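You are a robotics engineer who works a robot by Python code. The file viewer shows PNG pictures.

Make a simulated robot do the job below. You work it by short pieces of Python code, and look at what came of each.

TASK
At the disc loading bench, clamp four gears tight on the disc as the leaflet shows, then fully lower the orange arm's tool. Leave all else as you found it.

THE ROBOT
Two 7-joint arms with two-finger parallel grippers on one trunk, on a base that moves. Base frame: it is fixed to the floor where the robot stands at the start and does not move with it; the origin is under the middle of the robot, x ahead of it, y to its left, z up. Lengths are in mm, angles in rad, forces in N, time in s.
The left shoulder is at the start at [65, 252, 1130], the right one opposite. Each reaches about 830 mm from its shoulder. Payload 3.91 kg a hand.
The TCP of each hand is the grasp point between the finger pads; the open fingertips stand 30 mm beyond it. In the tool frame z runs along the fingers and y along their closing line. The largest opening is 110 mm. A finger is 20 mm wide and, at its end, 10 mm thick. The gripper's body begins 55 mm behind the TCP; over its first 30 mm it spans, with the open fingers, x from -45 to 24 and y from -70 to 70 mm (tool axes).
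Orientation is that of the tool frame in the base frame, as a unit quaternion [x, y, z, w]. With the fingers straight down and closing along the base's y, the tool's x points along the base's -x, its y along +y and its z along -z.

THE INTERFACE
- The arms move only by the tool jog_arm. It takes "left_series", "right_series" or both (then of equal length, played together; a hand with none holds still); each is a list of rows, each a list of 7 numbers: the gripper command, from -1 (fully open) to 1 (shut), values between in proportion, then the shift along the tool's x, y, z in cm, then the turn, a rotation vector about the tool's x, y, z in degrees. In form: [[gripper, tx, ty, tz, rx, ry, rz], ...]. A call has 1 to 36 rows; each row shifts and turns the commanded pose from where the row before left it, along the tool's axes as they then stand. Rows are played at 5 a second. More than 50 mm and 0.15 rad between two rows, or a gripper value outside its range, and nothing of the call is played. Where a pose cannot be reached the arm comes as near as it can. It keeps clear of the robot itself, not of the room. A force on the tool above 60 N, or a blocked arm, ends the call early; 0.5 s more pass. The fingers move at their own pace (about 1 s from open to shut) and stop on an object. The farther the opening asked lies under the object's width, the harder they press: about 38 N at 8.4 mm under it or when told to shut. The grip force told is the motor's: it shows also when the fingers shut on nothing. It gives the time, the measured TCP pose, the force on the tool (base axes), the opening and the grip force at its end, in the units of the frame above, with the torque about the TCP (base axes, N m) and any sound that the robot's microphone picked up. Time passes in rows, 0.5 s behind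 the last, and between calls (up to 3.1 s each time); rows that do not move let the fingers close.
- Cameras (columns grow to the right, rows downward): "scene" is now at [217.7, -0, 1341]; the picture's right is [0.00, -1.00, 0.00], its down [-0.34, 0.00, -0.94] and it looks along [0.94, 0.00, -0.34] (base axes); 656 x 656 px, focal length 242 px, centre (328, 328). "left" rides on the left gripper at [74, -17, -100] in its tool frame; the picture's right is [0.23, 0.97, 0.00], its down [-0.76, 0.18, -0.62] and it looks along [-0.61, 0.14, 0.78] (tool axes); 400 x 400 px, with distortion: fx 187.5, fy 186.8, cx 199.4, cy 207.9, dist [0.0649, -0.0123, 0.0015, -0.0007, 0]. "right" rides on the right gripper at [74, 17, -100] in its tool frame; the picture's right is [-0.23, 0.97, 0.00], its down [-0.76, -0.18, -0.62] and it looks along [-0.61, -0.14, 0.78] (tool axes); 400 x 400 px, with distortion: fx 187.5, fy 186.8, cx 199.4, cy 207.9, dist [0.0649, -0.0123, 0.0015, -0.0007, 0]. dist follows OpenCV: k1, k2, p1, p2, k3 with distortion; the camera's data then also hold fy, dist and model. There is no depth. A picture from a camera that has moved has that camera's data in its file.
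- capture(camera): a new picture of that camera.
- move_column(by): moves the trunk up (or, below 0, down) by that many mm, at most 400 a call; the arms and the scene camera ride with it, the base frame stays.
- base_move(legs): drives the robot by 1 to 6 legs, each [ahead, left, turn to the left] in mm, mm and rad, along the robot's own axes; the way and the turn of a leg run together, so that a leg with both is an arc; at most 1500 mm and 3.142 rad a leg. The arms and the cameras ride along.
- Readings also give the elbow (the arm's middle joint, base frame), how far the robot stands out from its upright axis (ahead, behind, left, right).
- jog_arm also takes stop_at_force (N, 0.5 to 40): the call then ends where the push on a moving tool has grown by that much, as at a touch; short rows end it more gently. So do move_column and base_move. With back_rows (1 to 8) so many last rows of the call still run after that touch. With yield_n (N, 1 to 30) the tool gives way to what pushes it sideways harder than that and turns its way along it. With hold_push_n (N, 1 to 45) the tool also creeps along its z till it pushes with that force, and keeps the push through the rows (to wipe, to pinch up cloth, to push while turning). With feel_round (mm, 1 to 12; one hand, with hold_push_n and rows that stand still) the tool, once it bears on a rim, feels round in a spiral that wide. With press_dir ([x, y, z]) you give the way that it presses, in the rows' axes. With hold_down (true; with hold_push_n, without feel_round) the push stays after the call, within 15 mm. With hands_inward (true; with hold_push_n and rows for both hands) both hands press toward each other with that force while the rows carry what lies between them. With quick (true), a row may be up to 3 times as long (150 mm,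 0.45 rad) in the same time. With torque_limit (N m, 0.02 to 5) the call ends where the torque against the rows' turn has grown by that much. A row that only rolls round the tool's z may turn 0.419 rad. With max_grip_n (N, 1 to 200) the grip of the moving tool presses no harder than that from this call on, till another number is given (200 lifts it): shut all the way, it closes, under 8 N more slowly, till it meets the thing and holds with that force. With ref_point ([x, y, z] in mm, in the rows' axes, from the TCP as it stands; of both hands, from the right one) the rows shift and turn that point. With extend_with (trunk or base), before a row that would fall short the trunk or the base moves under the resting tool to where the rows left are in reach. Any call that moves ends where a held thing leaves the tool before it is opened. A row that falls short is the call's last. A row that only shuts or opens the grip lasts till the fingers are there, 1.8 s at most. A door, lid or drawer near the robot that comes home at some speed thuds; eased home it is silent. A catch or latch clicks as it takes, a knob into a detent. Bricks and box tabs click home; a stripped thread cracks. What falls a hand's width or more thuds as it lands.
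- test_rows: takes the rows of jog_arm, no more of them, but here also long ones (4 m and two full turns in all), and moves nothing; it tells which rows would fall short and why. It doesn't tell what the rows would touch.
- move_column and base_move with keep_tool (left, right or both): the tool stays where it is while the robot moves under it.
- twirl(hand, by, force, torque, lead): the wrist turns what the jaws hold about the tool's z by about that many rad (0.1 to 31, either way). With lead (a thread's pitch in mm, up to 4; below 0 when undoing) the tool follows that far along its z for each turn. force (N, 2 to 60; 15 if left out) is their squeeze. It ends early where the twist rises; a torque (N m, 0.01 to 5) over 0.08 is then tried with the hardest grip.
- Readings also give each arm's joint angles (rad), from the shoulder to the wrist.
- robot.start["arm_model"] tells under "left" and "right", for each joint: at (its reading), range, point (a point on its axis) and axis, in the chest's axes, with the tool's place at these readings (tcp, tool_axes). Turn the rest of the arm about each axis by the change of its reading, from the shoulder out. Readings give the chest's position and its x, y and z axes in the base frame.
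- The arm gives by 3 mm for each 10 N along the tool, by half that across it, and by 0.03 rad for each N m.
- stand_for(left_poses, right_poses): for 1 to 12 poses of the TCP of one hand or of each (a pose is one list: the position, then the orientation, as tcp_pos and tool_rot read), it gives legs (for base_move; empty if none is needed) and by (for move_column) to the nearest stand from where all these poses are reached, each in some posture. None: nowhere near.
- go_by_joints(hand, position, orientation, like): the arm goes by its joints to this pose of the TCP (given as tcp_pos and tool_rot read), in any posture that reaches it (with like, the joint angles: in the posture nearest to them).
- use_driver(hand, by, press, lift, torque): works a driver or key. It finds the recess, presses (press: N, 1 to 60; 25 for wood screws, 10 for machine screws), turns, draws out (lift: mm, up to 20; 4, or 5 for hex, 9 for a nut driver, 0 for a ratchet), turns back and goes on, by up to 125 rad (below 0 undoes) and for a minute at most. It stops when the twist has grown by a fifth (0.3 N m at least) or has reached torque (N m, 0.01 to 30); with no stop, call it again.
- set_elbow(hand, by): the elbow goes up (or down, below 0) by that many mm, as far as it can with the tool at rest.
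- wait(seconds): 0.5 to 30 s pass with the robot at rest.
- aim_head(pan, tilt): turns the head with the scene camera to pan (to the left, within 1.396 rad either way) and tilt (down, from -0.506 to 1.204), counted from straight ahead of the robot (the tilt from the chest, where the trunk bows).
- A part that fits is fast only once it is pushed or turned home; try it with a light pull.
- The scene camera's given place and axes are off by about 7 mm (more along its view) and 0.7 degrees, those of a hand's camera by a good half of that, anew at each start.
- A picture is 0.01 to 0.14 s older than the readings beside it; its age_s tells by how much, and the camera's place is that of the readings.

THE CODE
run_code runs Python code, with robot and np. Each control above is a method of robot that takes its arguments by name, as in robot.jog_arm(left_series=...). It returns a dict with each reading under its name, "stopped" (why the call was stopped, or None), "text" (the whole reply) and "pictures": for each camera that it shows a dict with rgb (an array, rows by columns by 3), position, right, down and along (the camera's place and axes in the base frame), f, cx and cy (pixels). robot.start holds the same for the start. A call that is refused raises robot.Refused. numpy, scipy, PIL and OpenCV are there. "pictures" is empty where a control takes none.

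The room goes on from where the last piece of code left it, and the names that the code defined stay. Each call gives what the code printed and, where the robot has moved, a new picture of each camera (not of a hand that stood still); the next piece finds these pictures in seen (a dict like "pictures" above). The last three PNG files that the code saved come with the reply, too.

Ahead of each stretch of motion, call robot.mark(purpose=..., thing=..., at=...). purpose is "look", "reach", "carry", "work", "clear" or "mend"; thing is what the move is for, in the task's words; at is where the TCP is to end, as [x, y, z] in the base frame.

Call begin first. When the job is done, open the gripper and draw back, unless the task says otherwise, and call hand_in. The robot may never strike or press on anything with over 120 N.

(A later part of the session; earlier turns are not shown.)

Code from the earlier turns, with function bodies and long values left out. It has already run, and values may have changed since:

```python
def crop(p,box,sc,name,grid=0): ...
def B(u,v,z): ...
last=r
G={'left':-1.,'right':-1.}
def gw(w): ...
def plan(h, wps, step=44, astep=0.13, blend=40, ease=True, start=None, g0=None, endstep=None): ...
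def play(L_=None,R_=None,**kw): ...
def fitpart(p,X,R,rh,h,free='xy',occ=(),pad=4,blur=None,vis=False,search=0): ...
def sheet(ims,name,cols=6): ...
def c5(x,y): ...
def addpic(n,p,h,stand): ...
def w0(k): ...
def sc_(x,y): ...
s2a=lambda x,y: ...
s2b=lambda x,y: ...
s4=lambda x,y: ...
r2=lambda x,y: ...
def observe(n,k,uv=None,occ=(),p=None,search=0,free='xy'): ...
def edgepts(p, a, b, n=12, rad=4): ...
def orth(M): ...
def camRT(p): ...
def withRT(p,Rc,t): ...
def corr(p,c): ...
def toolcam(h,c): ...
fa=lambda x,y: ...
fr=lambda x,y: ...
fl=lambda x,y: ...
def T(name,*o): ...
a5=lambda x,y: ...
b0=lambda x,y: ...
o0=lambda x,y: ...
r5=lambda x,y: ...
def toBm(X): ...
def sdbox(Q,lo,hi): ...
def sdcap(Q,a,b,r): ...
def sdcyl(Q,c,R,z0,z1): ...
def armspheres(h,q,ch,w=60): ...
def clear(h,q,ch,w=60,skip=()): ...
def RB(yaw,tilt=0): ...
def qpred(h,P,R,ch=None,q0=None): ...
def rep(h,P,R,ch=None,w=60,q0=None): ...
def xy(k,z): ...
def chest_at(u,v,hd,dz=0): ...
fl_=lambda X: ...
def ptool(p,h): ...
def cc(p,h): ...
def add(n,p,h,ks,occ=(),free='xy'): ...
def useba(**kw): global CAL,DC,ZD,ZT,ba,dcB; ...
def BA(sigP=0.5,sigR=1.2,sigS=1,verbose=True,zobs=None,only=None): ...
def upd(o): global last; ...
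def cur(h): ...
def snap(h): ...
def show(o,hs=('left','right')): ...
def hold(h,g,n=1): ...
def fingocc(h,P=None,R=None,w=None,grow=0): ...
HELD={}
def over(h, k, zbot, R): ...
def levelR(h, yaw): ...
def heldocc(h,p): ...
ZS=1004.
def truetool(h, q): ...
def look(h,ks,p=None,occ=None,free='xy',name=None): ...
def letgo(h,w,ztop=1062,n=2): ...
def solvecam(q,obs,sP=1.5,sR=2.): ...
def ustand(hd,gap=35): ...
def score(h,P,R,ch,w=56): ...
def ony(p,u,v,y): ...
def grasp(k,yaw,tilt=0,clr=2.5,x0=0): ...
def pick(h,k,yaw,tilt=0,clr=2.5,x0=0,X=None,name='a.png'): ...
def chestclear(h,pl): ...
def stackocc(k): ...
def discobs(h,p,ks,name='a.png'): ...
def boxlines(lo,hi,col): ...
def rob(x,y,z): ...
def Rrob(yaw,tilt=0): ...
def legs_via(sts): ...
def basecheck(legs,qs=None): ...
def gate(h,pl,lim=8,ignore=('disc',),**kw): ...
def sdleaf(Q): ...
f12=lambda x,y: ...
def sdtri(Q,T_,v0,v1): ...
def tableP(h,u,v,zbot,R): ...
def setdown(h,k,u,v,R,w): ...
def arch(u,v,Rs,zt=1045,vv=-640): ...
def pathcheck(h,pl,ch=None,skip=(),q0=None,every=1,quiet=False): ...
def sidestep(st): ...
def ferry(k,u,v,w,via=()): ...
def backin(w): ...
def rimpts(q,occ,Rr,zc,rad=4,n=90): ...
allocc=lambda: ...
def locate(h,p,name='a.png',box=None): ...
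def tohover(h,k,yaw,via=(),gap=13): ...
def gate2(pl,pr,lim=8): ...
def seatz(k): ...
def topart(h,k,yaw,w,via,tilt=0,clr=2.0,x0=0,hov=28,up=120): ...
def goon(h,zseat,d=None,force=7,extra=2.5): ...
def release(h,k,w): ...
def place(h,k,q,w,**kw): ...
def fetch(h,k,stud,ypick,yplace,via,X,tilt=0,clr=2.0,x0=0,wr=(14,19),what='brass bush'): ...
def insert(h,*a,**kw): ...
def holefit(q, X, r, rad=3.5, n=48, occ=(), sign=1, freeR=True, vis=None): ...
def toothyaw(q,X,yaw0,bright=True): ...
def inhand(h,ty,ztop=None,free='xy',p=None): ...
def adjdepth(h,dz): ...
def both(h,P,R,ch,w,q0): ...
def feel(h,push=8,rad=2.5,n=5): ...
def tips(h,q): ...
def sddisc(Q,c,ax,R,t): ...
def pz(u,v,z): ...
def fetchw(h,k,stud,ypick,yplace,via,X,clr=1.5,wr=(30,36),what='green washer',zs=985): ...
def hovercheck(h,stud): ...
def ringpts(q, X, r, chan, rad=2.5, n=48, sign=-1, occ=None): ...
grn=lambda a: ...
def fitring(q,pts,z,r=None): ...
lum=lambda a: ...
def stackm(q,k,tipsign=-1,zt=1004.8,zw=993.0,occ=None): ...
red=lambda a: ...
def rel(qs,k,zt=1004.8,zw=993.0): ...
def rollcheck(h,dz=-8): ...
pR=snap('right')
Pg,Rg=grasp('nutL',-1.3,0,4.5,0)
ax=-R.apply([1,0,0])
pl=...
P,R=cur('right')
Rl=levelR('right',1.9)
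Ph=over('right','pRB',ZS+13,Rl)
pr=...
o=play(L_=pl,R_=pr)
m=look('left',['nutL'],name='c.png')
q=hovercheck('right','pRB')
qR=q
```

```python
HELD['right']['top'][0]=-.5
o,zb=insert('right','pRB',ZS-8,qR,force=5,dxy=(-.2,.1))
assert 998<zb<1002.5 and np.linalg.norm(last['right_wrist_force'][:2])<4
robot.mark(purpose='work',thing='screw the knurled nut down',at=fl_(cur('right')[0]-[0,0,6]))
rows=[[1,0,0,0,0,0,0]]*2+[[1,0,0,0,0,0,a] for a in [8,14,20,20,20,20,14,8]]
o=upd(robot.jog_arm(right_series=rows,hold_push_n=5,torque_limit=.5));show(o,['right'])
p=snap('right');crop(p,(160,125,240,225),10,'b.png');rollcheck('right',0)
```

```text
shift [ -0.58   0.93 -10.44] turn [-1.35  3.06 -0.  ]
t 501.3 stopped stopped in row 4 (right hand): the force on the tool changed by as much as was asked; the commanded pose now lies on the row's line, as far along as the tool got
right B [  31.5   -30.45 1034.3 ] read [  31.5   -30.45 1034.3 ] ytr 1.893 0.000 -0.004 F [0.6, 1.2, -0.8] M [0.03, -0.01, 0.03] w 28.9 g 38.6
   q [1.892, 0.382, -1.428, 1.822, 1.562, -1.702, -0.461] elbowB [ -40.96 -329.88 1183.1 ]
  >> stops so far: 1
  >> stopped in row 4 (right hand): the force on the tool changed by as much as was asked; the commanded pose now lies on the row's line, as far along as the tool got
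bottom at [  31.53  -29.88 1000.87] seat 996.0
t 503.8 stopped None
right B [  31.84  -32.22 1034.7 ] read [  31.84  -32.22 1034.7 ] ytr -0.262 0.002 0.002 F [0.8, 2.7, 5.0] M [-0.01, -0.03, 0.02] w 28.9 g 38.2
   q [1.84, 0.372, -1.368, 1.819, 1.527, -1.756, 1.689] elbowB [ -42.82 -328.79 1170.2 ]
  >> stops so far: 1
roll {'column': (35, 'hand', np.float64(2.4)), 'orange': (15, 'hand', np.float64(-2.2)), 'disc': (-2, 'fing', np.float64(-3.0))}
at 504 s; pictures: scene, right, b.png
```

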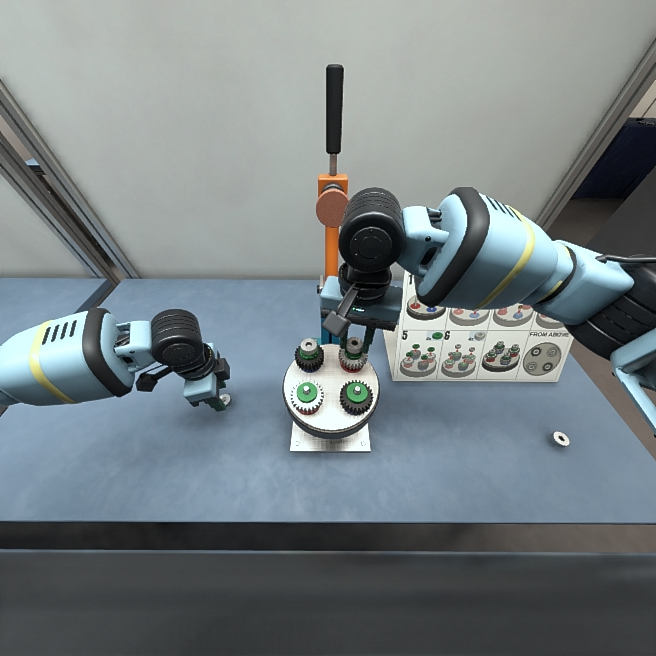

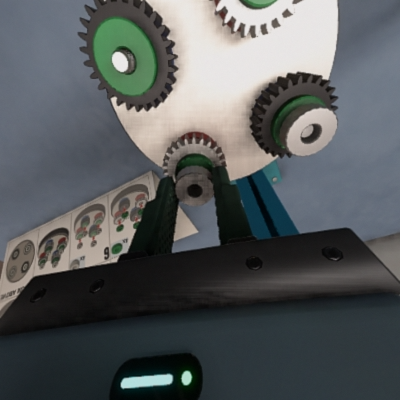

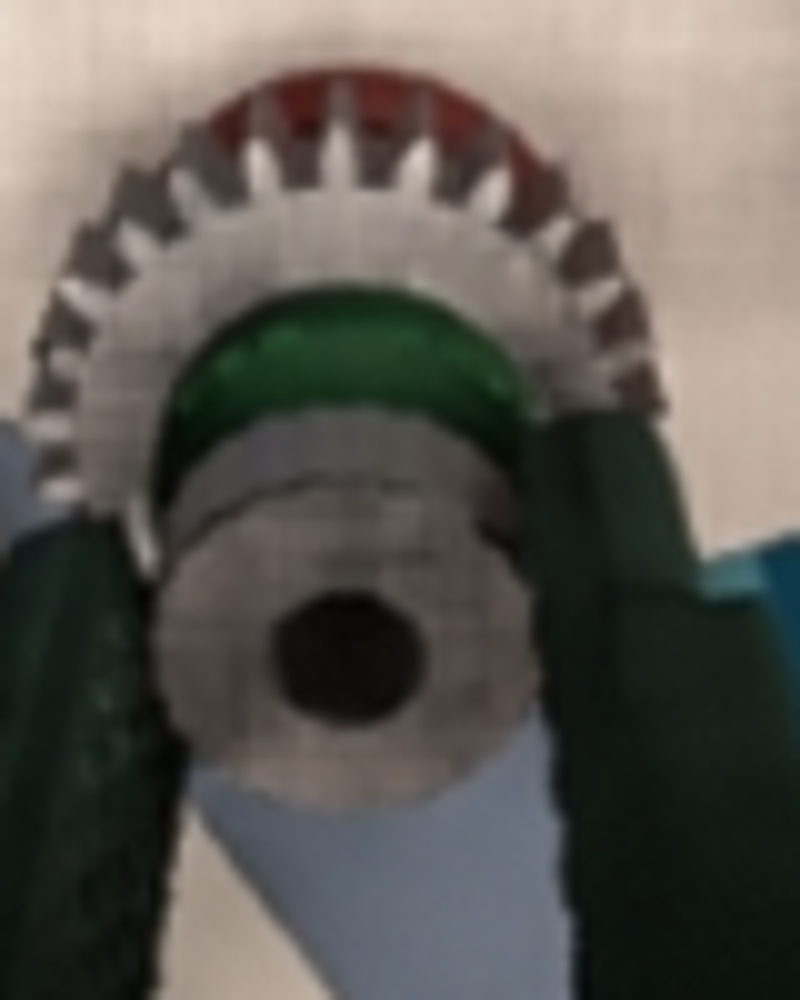

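```python
pS2=p;crop(p,(265,80,350,170),11,'a.png')
o=upd(robot.twirl(hand='right',by=31,force=15,lead=1.5,torque=.7));G['right']=gw(last['right_width']);show(o,['right'])
p=snap('right');pN2=p;crop(p,(160,125,240,225),10,'b.png')
```

```text
t 570.7 stopped None
right B [  32.26  -30.77 1030.7 ] read [  32.26  -30.77 1030.7 ] ytr -1.149 0.017 0.007 F [0.5, 0.6, 0.3] M [0.02, -0.03, 0.0] w 45.2 g 0.0
   q [1.597, 0.288, -1.096, 1.822, 1.314, -2.011, 2.539] elbowB [ -48.63 -298.99 1100.6 ]
  >> stops so far: 1
  >> fingers rolled: 19.722
  >> strokes: 7
at 571 s; pictures: scene, right, a.png, b.png
```

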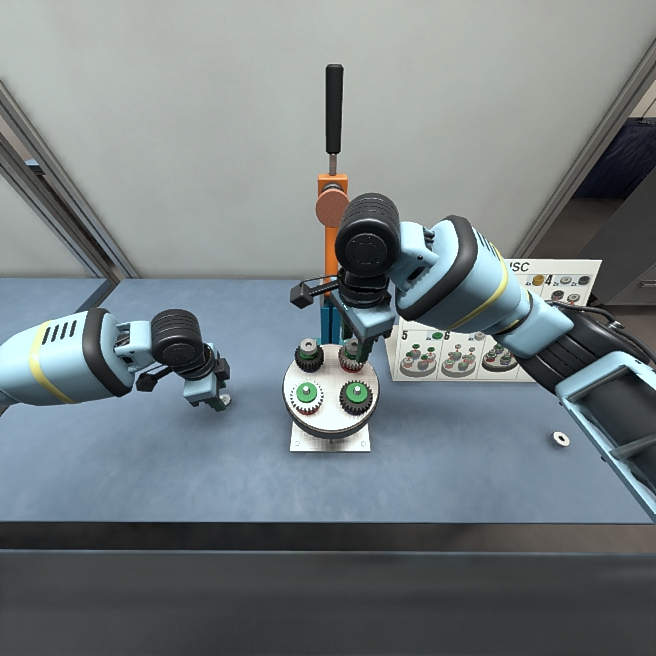

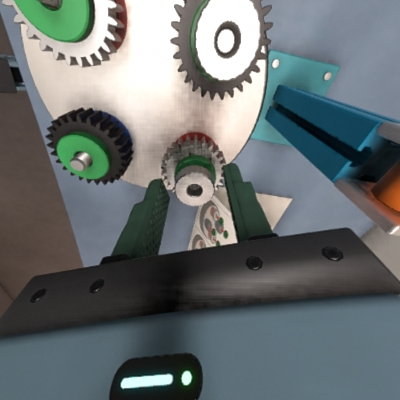

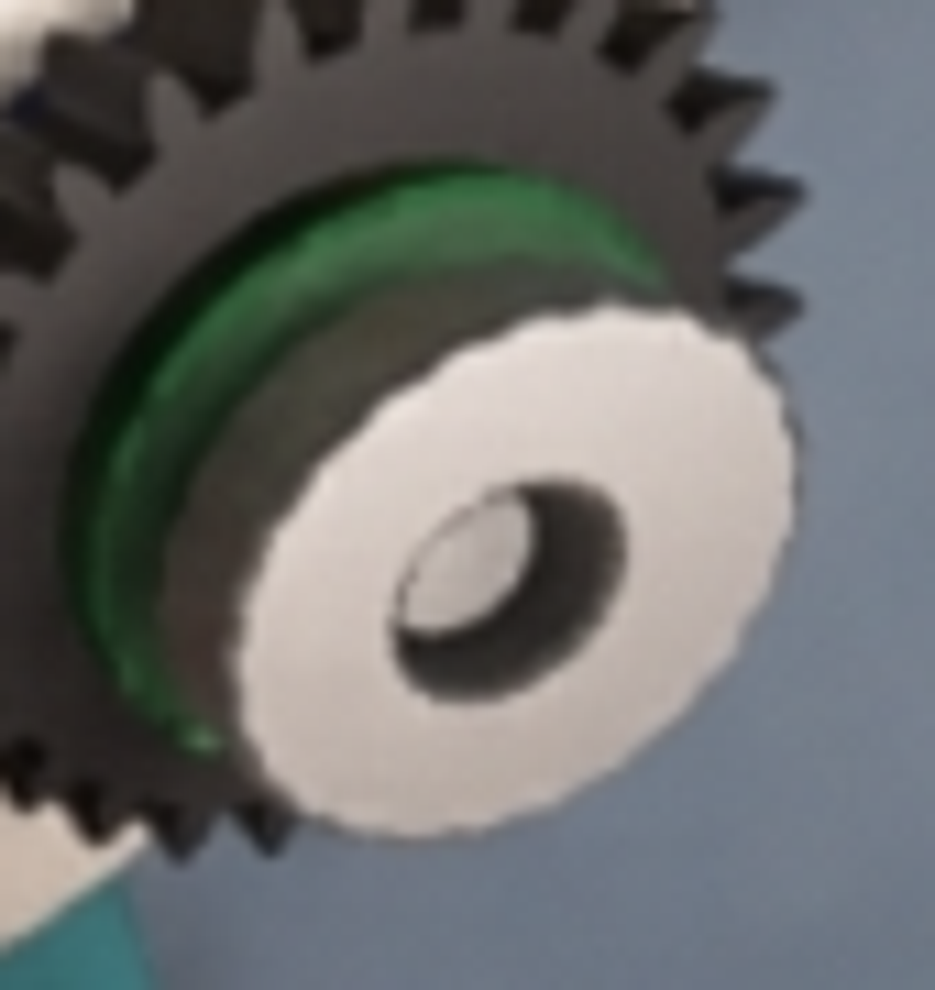

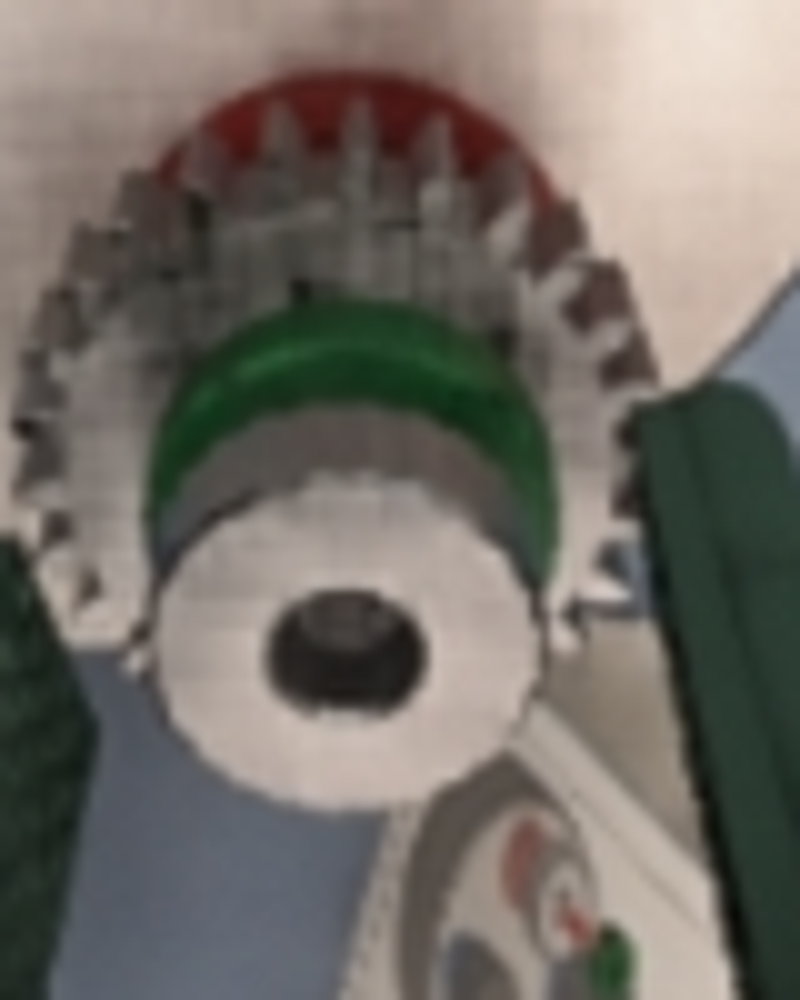

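```python
rollcheck('right',0)
o=upd(robot.twirl(hand='right',by=15,force=15,lead=1.5,torque=.7));G['right']=gw(last['right_width']);show(o,['right'])
p=snap('right');pN2=p;crop(p,(160,125,240,225),10,'b.png')
```

```text
roll {'column': (32, 'hand', np.float64(0.2)), 'orange': (19, 'hand', np.float64(-2.2)), 'disc': (-7, 'fing', np.float64(-3.0))}
t 646.9 stopped None
right B [  32.36  -30.78 1028.  ] read [  32.36  -30.78 1028.  ] ytr 0.793 0.001 -0.016 F [0.5, -0.3, -0.2] M [0.02, 0.02, 0.02] w 46.2 g 0.1
   q [1.59, 0.288, -1.094, 1.82, 1.311, -2.009, 0.593] elbowB [ -49.36 -299.18 1097.3 ]
  >> stops so far: 1
  >> fingers rolled: 10.629
  >> strokes: 10
at 647 s; pictures: scene, right, b.png
```

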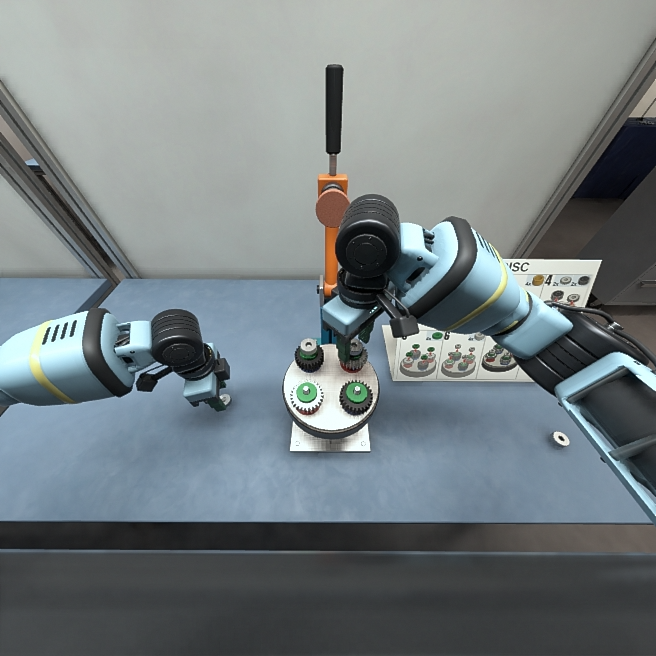

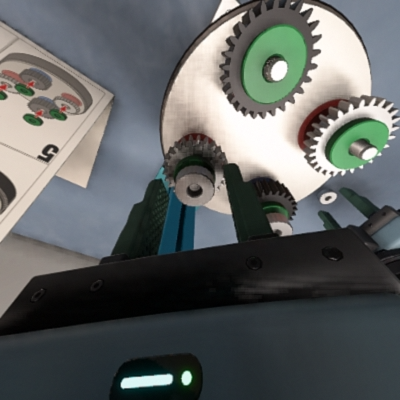

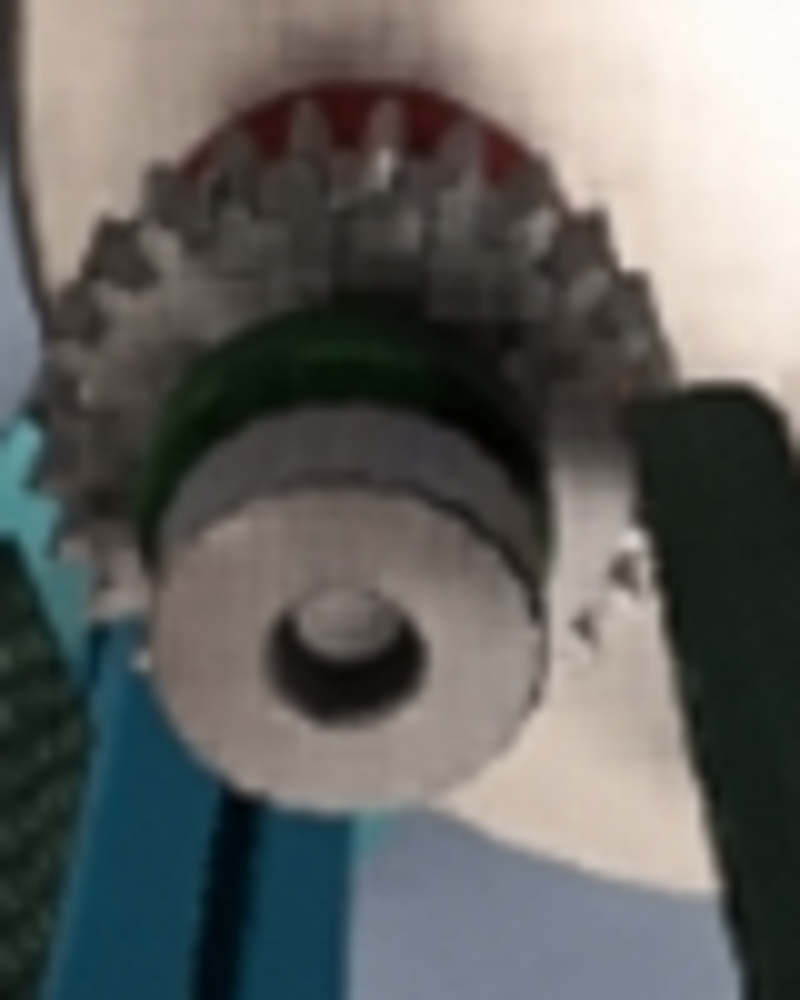

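```python
o=upd(robot.twirl(hand='right',by=10,force=15,lead=1.5,torque=.7));G['right']=gw(last['right_width']);show(o,['right'])
p=snap('right');pN2=p;crop(p,(160,125,240,225),10,'b.png')
```

```text
t 713.0 stopped None
right B [  31.7   -30.48 1028.6 ] read [  31.7   -30.48 1028.6 ] ytr 0.206 0.009 -0.006 F [0.2, -0.6, 0.5] M [0.01, 0.02, -0.02] w 45.9 g 0.0
   q [1.592, 0.293, -1.098, 1.826, 1.312, -2.0, 1.183] elbowB [ -45.04 -302.67 1098.4 ]
  >> stops so far: 1
  >> fingers rolled: 10.001
  >> strokes: 10
at 713 s; pictures: scene, right, b.png
```

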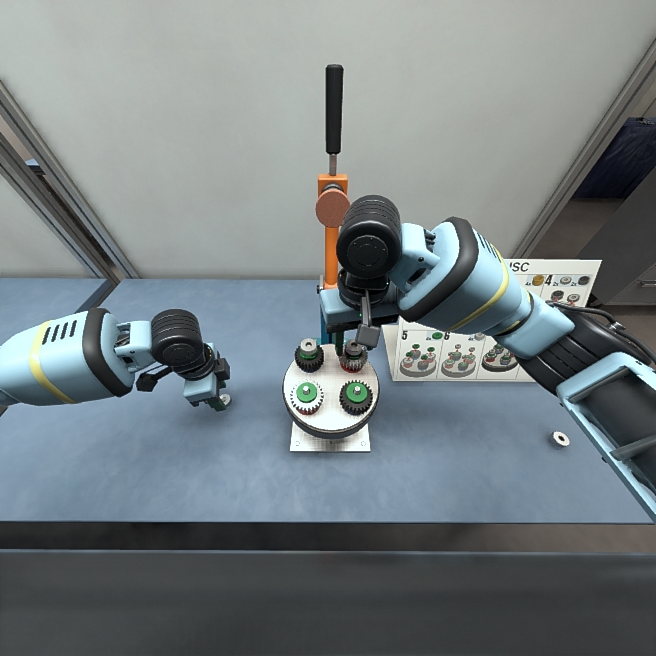

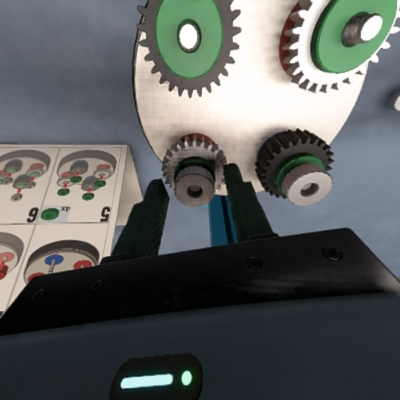

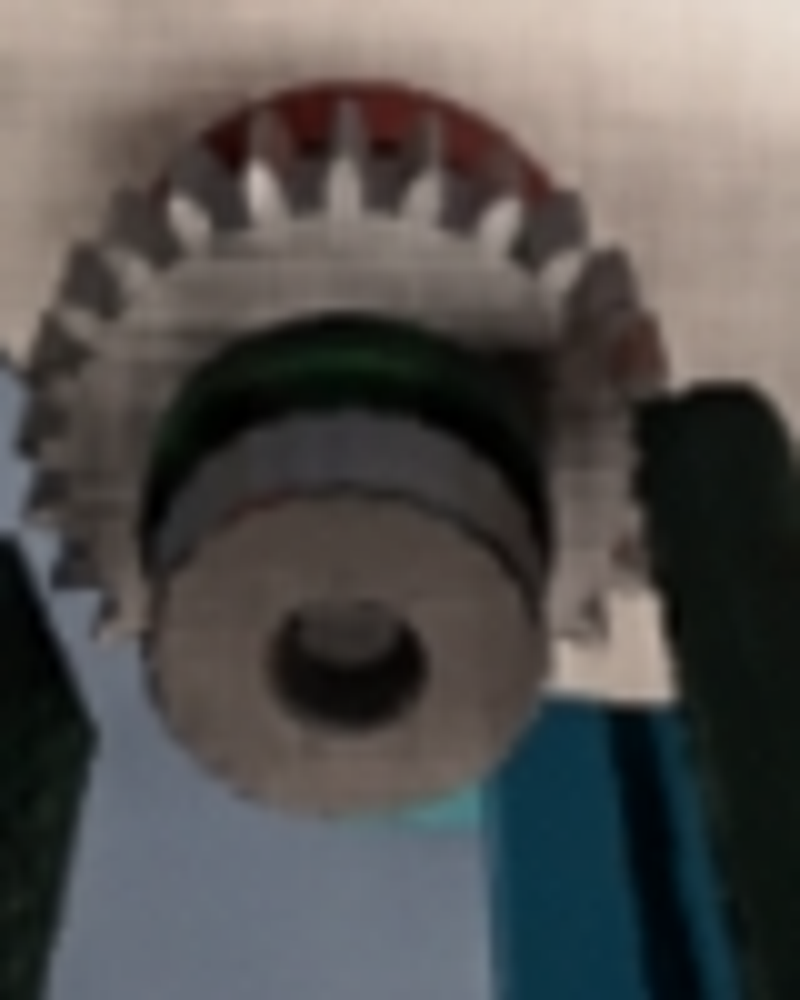

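```python
robot.mark(purpose='work',thing='tighten the knurled nut',at=fl_(cur('right')[0]))
o=play(R_=hold('right',1));show(o,['right'])
rows=[[1,0,0,0,0,0,a] for a in [3,5,6,6,6,5,3]]
o=upd(robot.jog_arm(right_series=rows,torque_limit=.7));show(o,['right'])
p=snap('right');crop(p,(160,125,240,225),10,'b.png')
```

```text
t 713.8 stopped None
right B [  31.19  -29.6  1028.29] read [  31.7   -30.48 1028.6 ] ytr 0.209 0.009 -0.008 F [0.2, -0.6, -0.5] M [0.0, -0.01, -0.02] w 28.4 g 38.1
   q [1.592, 0.293, -1.098, 1.826, 1.312, -2.0, 1.183] elbowB [ -45.04 -302.67 1098.4 ]
  >> stops so far: 1
t 716.7 stopped None
right B [  31.7   -30.48 1028.3 ] read [  31.7   -30.48 1028.3 ] ytr -0.370 0.008 -0.003 F [-1.0, 2.0, -0.6] M [0.07, -0.06, 0.27] w 28.4 g 38.3
   q [1.843, 0.374, -1.4, 1.82, 1.522, -1.73, 1.801] elbowB [ -39.16 -328.03 1171.1 ]
  >> stops so far: 1
at 717 s; pictures: scene, right, b.png
```

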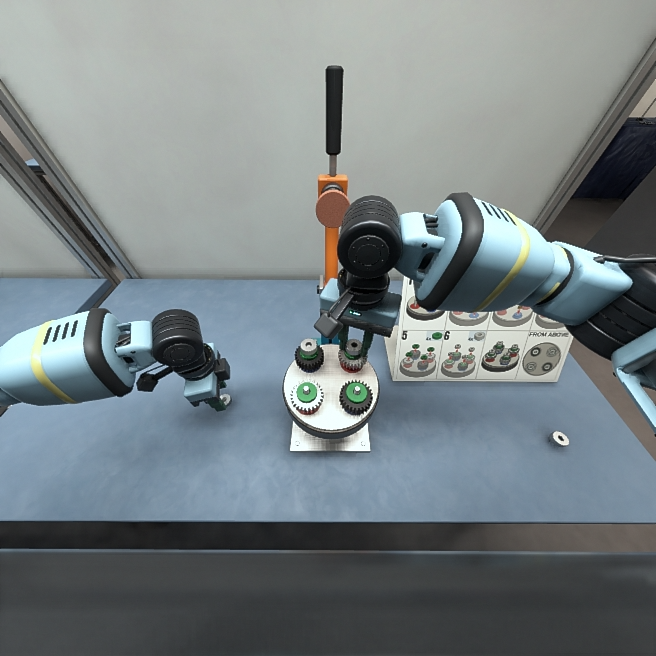

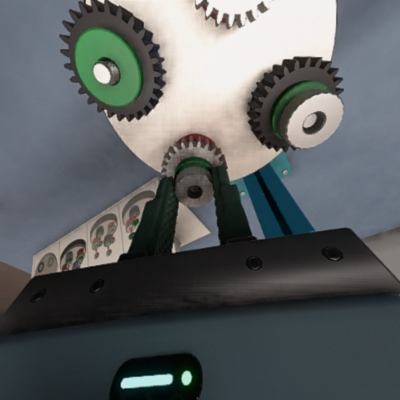

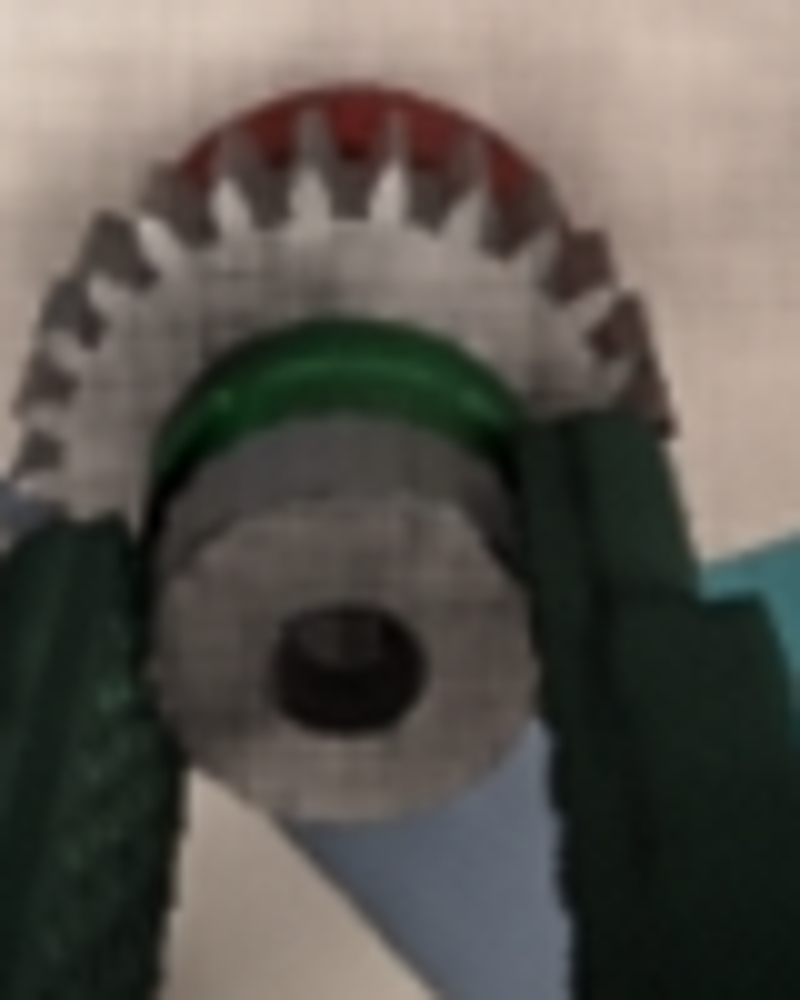

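```python
pa=p
rows=[[1,0,0,0,0,0,a] for a in [2,3,4,4,4,4,4,4,4,4,3,2]]
o=upd(robot.jog_arm(right_series=rows,torque_limit=.17));show(o,['right'])
p=snap('right');crop(p,(160,125,240,225),10,'b.png')
```

```text
t 718.3 stopped stopped in row 6 (right hand): the torque grew by the amount asked; the commanded pose is now the measured one
right B [  32.15  -30.85 1029.  ] read [  32.15  -30.85 1029.  ] ytr -0.635 0.014 0.001 F [-0.4, -0.7, -0.3] M [0.02, -0.04, -0.15] w 28.5 g 37.5
   q [1.834, 0.372, -1.388, 1.824, 1.51, -1.74, 2.065] elbowB [ -42.21 -327.47 1166.7 ]
  >> stops so far: 1
  >> stopped in row 6 (right hand): the torque grew by the amount asked; the commanded pose is now the measured one
at 718 s; pictures: scene, right, b.png
```

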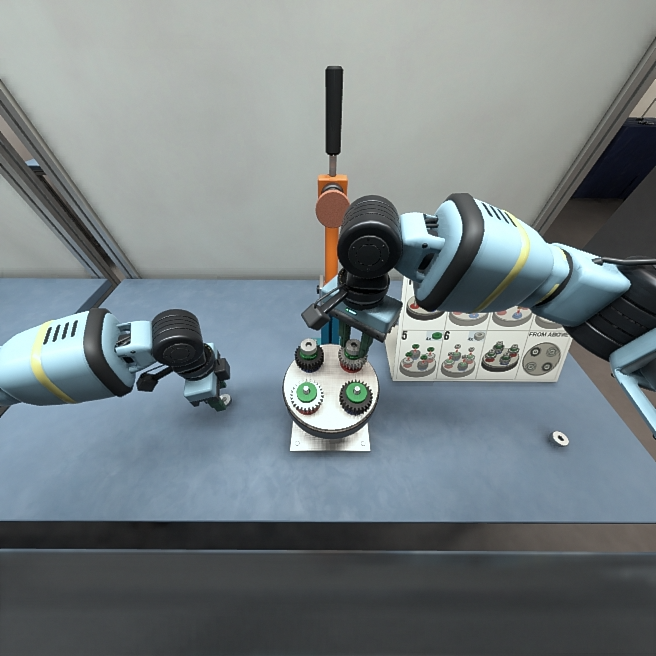

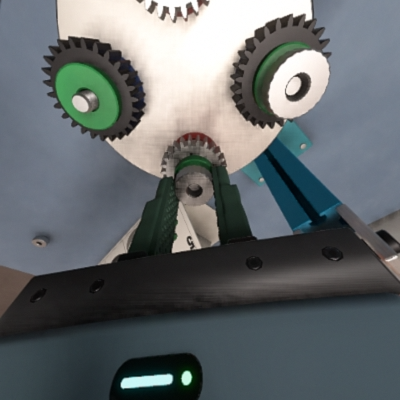

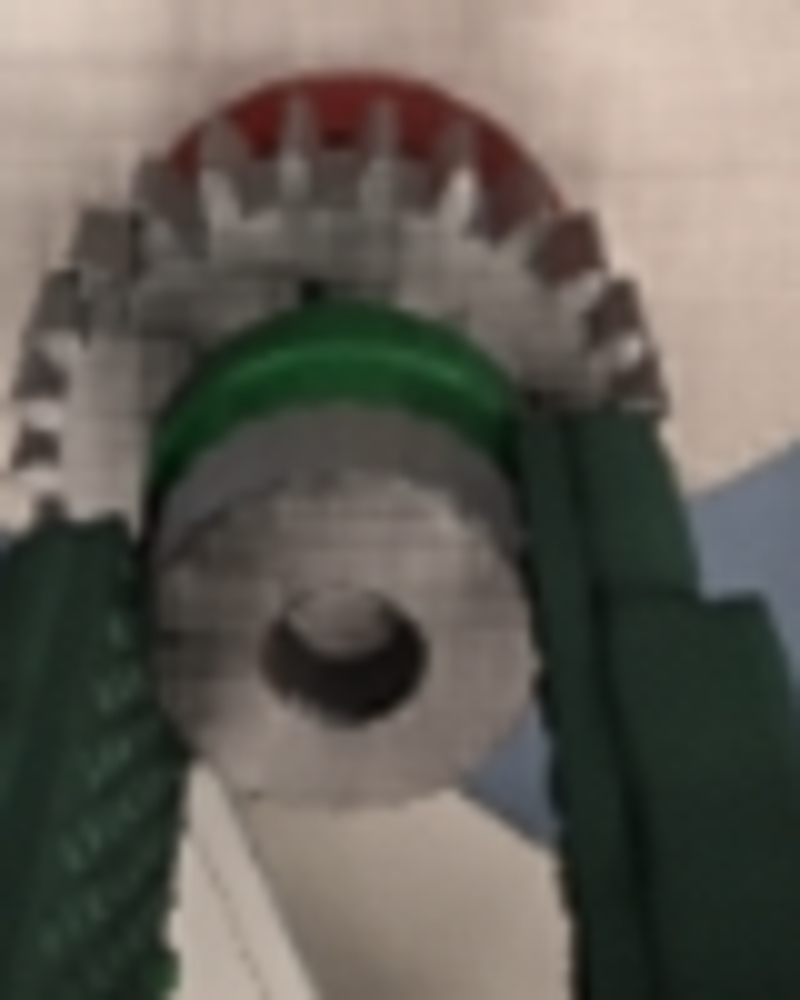

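```python
rows=[[1,0,0,0,0,0,a] for a in [3,5,6,6,4,2]]
o=upd(robot.jog_arm(right_series=rows));show(o,['right'])
p=snap('right');crop(p,(160,125,240,225),10,'b.png')
```

```text
t 720.3 stopped None
right B [  31.7   -30.48 1029.  ] read [  31.7   -30.48 1029.  ] ytr -1.076 0.013 0.002 F [-0.5, -1.3, 0.4] M [-0.11, 0.18, 0.33] w 28.4 g 38.1
   q [1.819, 0.367, -1.37, 1.822, 1.499, -1.759, 2.505] elbowB [ -40.96 -321.19 1164.4 ]
  >> stops so far: 1
at 720 s; pictures: scene, right, b.png
```

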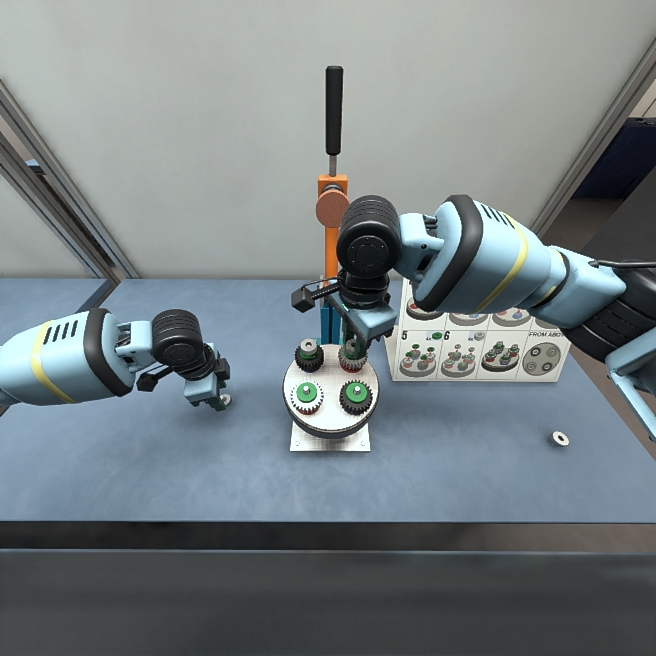

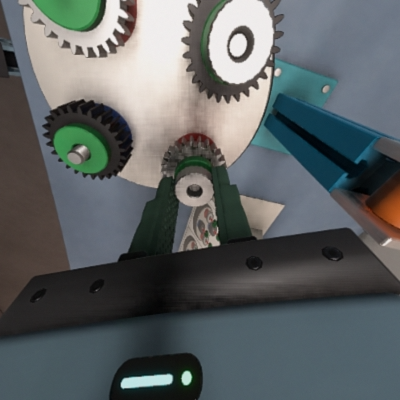

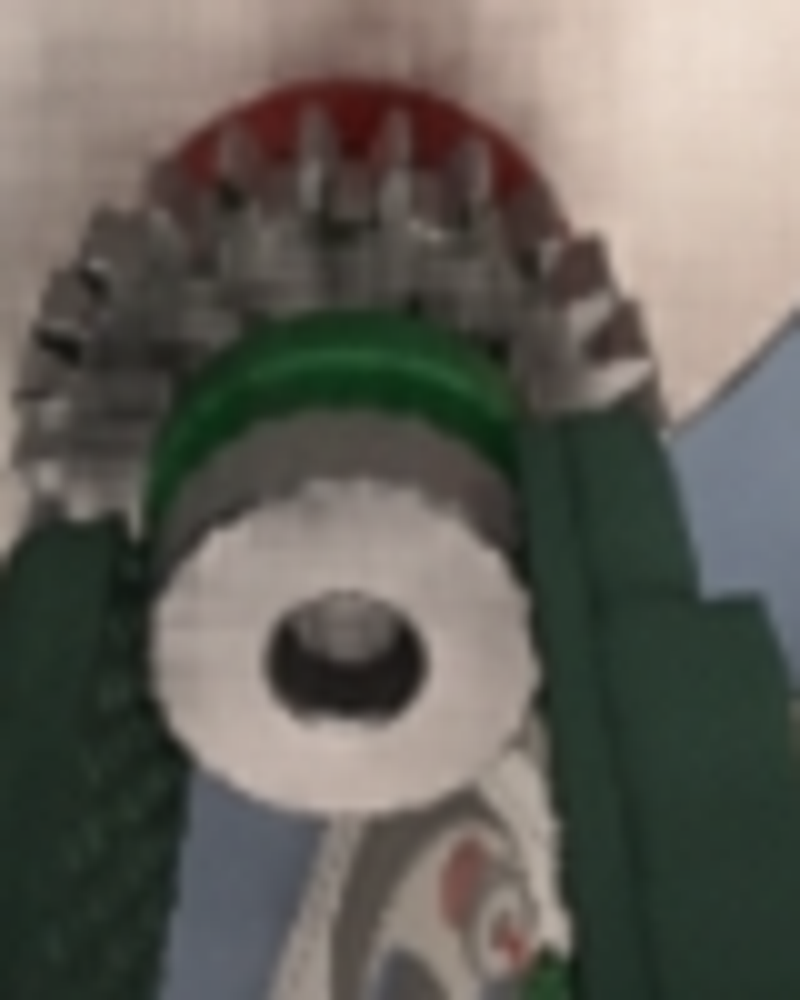

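```python
release('right','pRB',46)
m=look('left',['nutL'])
robot.mark(purpose='reach',thing='knurled nut',at=fl_(grasp('nutL',-1.3,0,4.5,0)[0]))
o=pick('left','nutL',-1.3,0,4.5,0,m['nutL'],name='c.png');print(HELD)
P,R=cur('right');Pg,Rg=grasp('nut4',.7,0,4.5,0)
pr=plan('right',[(np.r_[P[:2],1062],),(B(-30,-170,1065),RB(-.4,0),gw(46)),(B(-70,-420,1000),RB(.4,0)),(Pg+[0,0,85],Rg),(Pg+[0,0,26],)],blend=35,astep=.14)
gate('right',pr);chestclear('right',pr)
P,R=cur('left');Rl=levelR('left',.4);Ph=over('left','pRF',ZS+13,Rl)
pl=plan('left',[(P+[0,0,60],),(B(0,235,1030),RB(-.6,0)),(B(-35,130,1085),RB(0,0)),(Ph+[0,0,18],Rl),(Ph,)],blend=45,astep=.14,step=32)
gate('left',pl);chestclear('left',pl)
gate2(pl,pr)
```

```text
left nutL B [ 17.65 258.47 816.71] moved [ 0.75 -0.9   0.  ] [14.4   5.75 14.5  12.71]
t 723.0 stopped None
left B [ 15.98 259.63 835.5 ] read [ 15.86 259.54 835.5 ] ytr -1.305 -0.001 -0.003 F [-1.2, 0.0, 0.9] M [-0.01, -0.03, 0.0] w 28.3 g 38.0
   q [1.484, 0.892, -1.546, 1.943, 1.194, -1.379, -0.209] elbowB [-146.65  510.55 1094.7 ]
  >> stops so far: 1
left nut top in tool [ 1.04  0.   17.75] [14.4   5.75 14.5  17.92]
tcp [ 16.53 258.38 834.47] aim [ 17.65 258.47 836.25]
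{'left': {'ty': 'nut', 'top': array([ 1.04,  0.  , 17.75]), 'axis': array([0., 0., 1.]), 'h': 14.5}}
right rows 18 ikerr 0.0 marg 0.19 {'column': (48, 'hand', (30, -32, 1048)), 'orange': (36, 'hand', (30, -32, 1048)), 'disc': (12, 'fing', (30, -32, 1048))}
chest clearance 54
left rows 17 ikerr 0.0 marg 0.23 {'disc': (13, 'fing', (-48, 51, 1049))}
chest clearance 47
left rows 17 ikerr 0.0 marg 0.23 {'disc': (13, 'fing', (-48, 51, 1049))}
right rows 18 ikerr 0.0 marg 0.19 {'column': (48, 'hand', (30, -32, 1048)), 'orange': (36, 'hand', (30, -32, 1048)), 'disc': (12, 'fing', (30, -32, 1048))}
min hand distance 353 every row is in reach
at 723 s; pictures: scene, right, left, c.png
```

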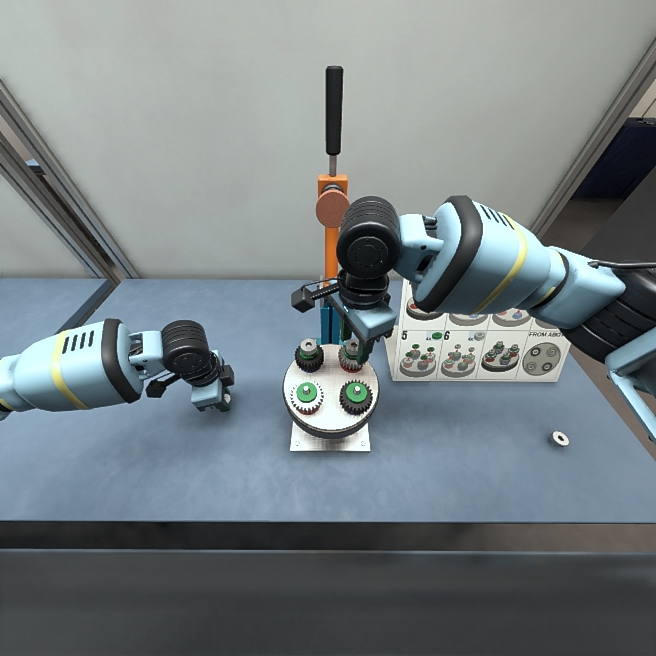

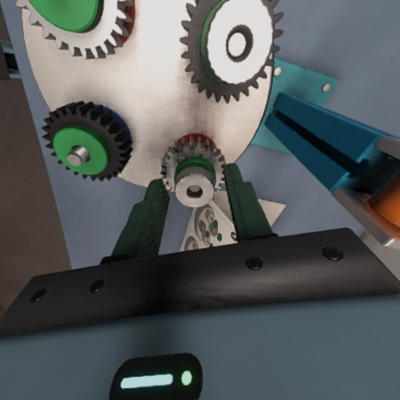

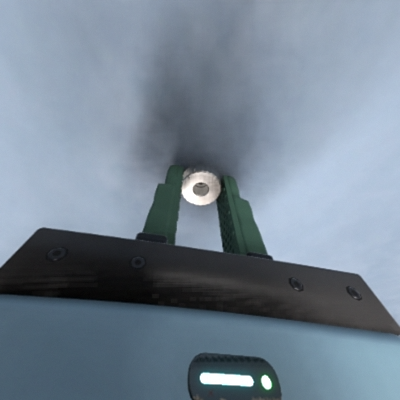

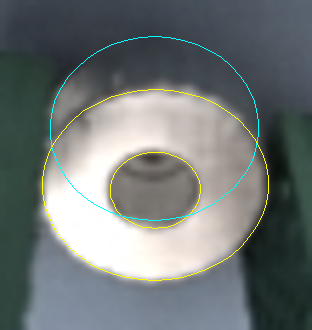

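```python
HELD['left']['top']=np.array([.6,.1,18.5])
robot.mark(purpose='carry',thing='knurled nut to its stud (the right hand reaches for the last nut)',at=fl_(over('left','pRF',ZS-4,Rl)))
o=play(L_=pl,R_=pr);show(o)
m=look('right',['nut4'],name='c.png')
q=hovercheck('left','pRF');qL=q
```

```text
t 727.0 stopped None
left B [ -48.83   52.99 1047.2 ] read [ -48.83   52.99 1047.2 ] ytr 0.401 0.005 -0.005 F [0.6, 0.2, -1.1] M [-0.02, -0.02, 0.0] w 28.3 g 38.3
   q [1.943, 0.356, -1.442, 2.061, 1.641, -1.681, 2.115] elbowB [ -36.7   360.13 1199.3 ]
right B [ -72.23 -479.9   858.3 ] read [ -72.23 -479.9   858.3 ] ytr 0.691 0.001 0.002 F [-0.8, 0.2, -0.5] M [0.0, -0.01, 0.03] w 45.6 g 0.1
   q [1.379, 1.578, -1.489, 1.955, 1.389, -1.14, -0.281] elbowB [-336.2  -562.27 1178.9 ]
  >> stops so far: 1
right nut4 B [ -70.66 -483.09  816.71] moved [-0.38 -0.65  0.  ] [14.4   5.75 14.5  11.94]
rim 33 corr [ 0.69 -2.26  0.61  0.57  0.1   0.06] med res 0.05 world [-1.52 -0.26 -1.89]
circle [  33.02  -31.98 1004.  ] r 3.23 n 17 med 0.08
   tip pRB off [ 1.35 -0.69  0.  ]
circle [ -49.97  -31.06 1004.  ] r 4.25 n 32 med 0.06
   tip pBF off [-0.04 -0.29  0.  ]
at 727 s; pictures: scene, right, left, c.png, a.png, b.png
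```

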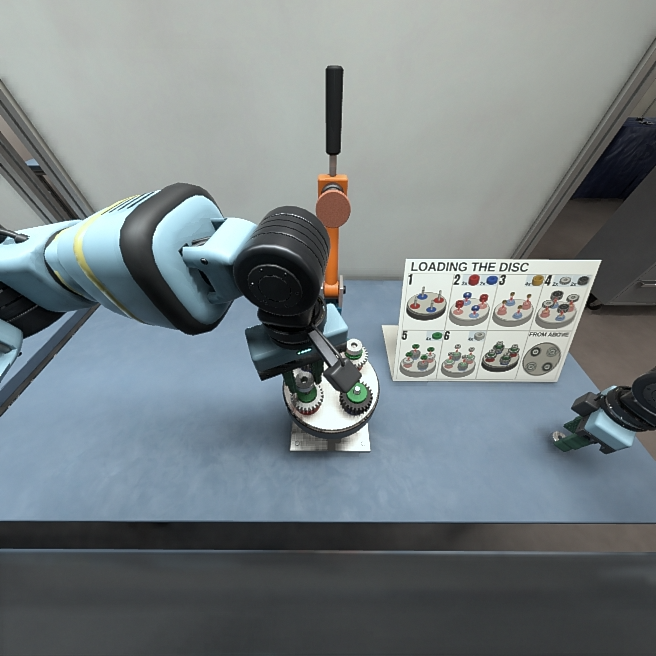

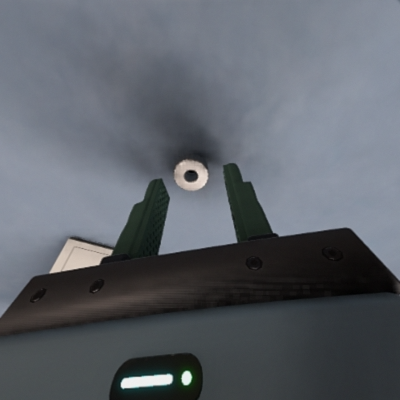

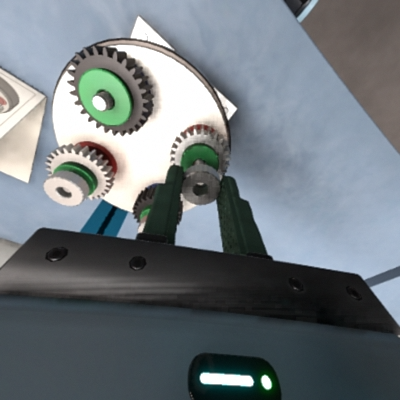

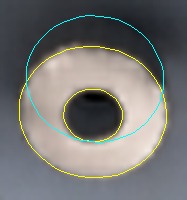

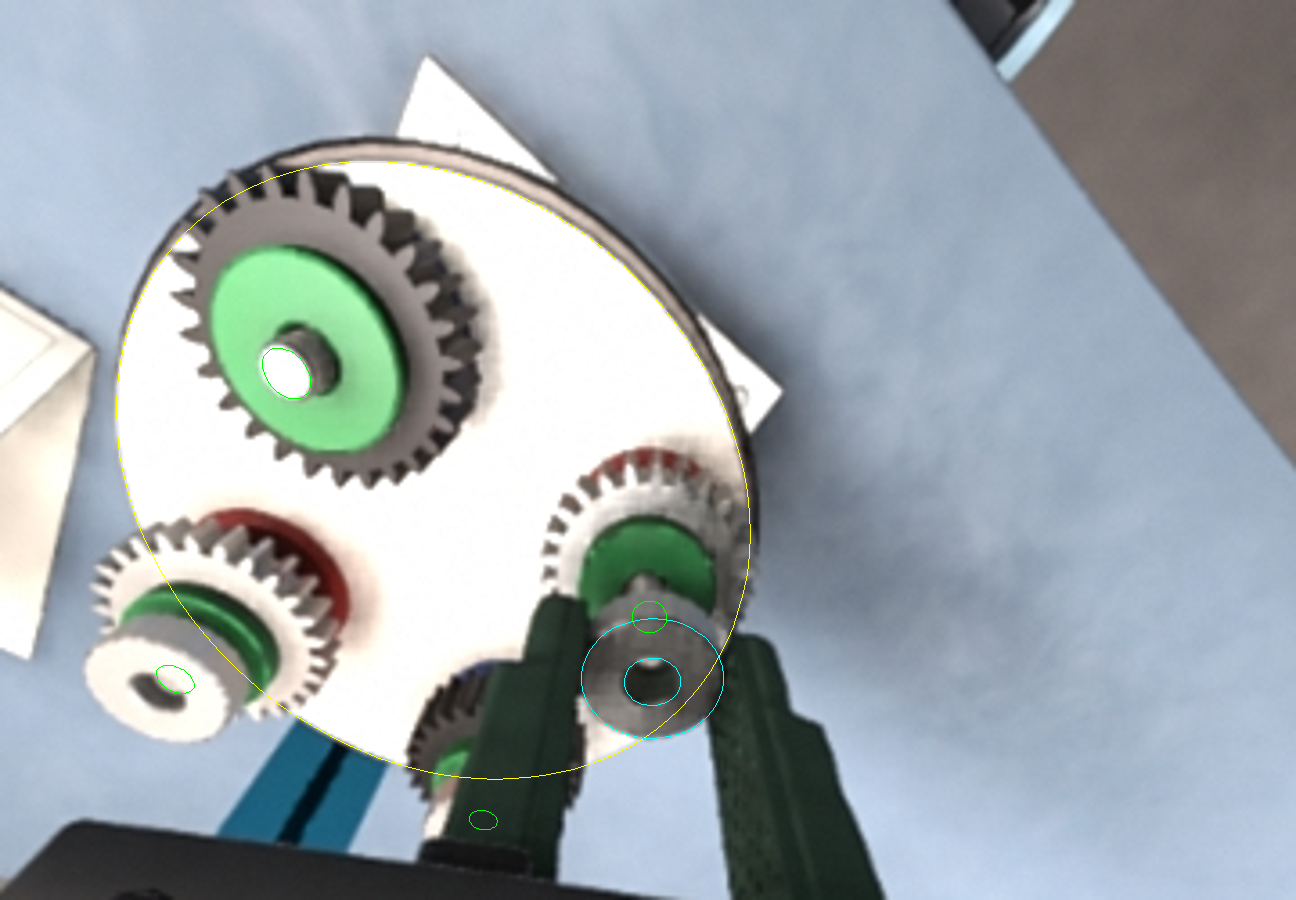

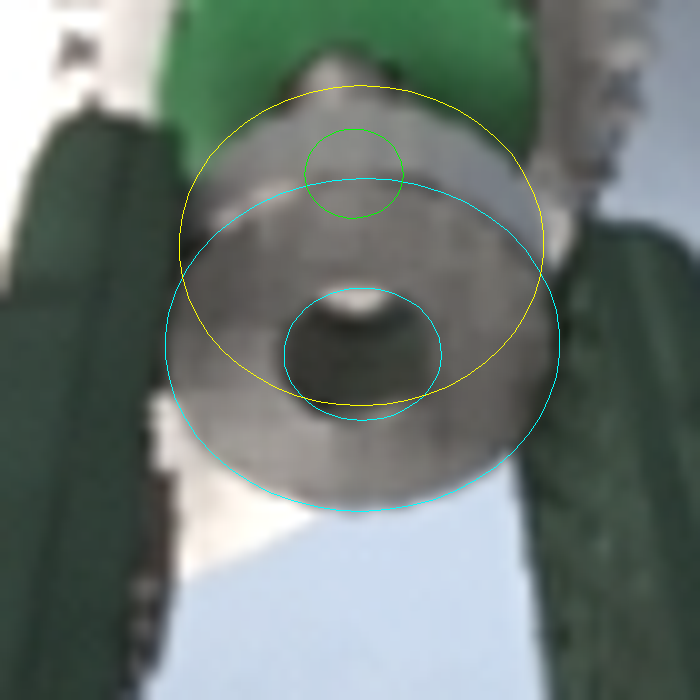

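```python
def prof(deg,mx=20):
    n=int(np.ceil(abs(deg)/mx))+1;w=np.ones(n+1);w[0]=w[-1]=.35;w[1]=w[-2]=.72;w=w/w.sum()*deg
    assert abs(w).max()<=23.5;return [float(x) for x in w]
o,zb=insert('left','pRF',ZS-8,qL,force=5)
assert 997.5<zb<1002.5 and np.linalg.norm(last['left_wrist_force'][:2])<4
rollcheck('left',0)
robot.mark(purpose='work',thing='screw the knurled nut down',at=fl_(cur('left')[0]-[0,0,6]))
rows=[[1,0,0,0,0,0,0]]*2+[[1,0,0,0,0,0,a] for a in prof(250)]
o=upd(robot.jog_arm(left_series=rows,hold_push_n=5,torque_limit=.3));show(o,['left'])
p=snap('left');crop(p,(160,125,240,225),10,'b.png')
```

```text
shift [-0.68 -1.19 -7.14] turn [-1.72  3.21 -0.  ]
t 728.5 stopped stopped in row 4 (left hand): the force on the tool changed by as much as was asked; the commanded pose now lies on the row's line, as far along as the tool got
left B [ -51.21   50.62 1035.7 ] read [ -51.21   50.62 1035.7 ] ytr 0.401 0.005 -0.004 F [-0.2, 0.8, 0.3] M [0.03, -0.02, 0.0] w 28.3 g 38.6
   q [1.927, 0.354, -1.473, 2.066, 1.611, -1.656, 2.119] elbowB [ -35.11  360.6  1197.5 ]
  >> stops so far: 1
  >> stopped in row 4 (left hand): the force on the tool changed by as much as was asked; the commanded pose now lies on the row's line, as far along as the tool got
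bottom at [ -51.63   50.49 1002.7 ] seat 996.0
Traceback (most recent call last):
  File "code164", line 6, in <module>
    assert 997.5<zb<1002.5 and np.linalg.norm(last['left_wrist_force'][:2])<4
           ^^^^^^^^^^^^^^^^^^^^^^^^^^^^^^^^^^^^^^^^^^^^^^^^^^^^^^^^^^^^^^^^^^
AssertionError
at 728 s; pictures: scene, left
```

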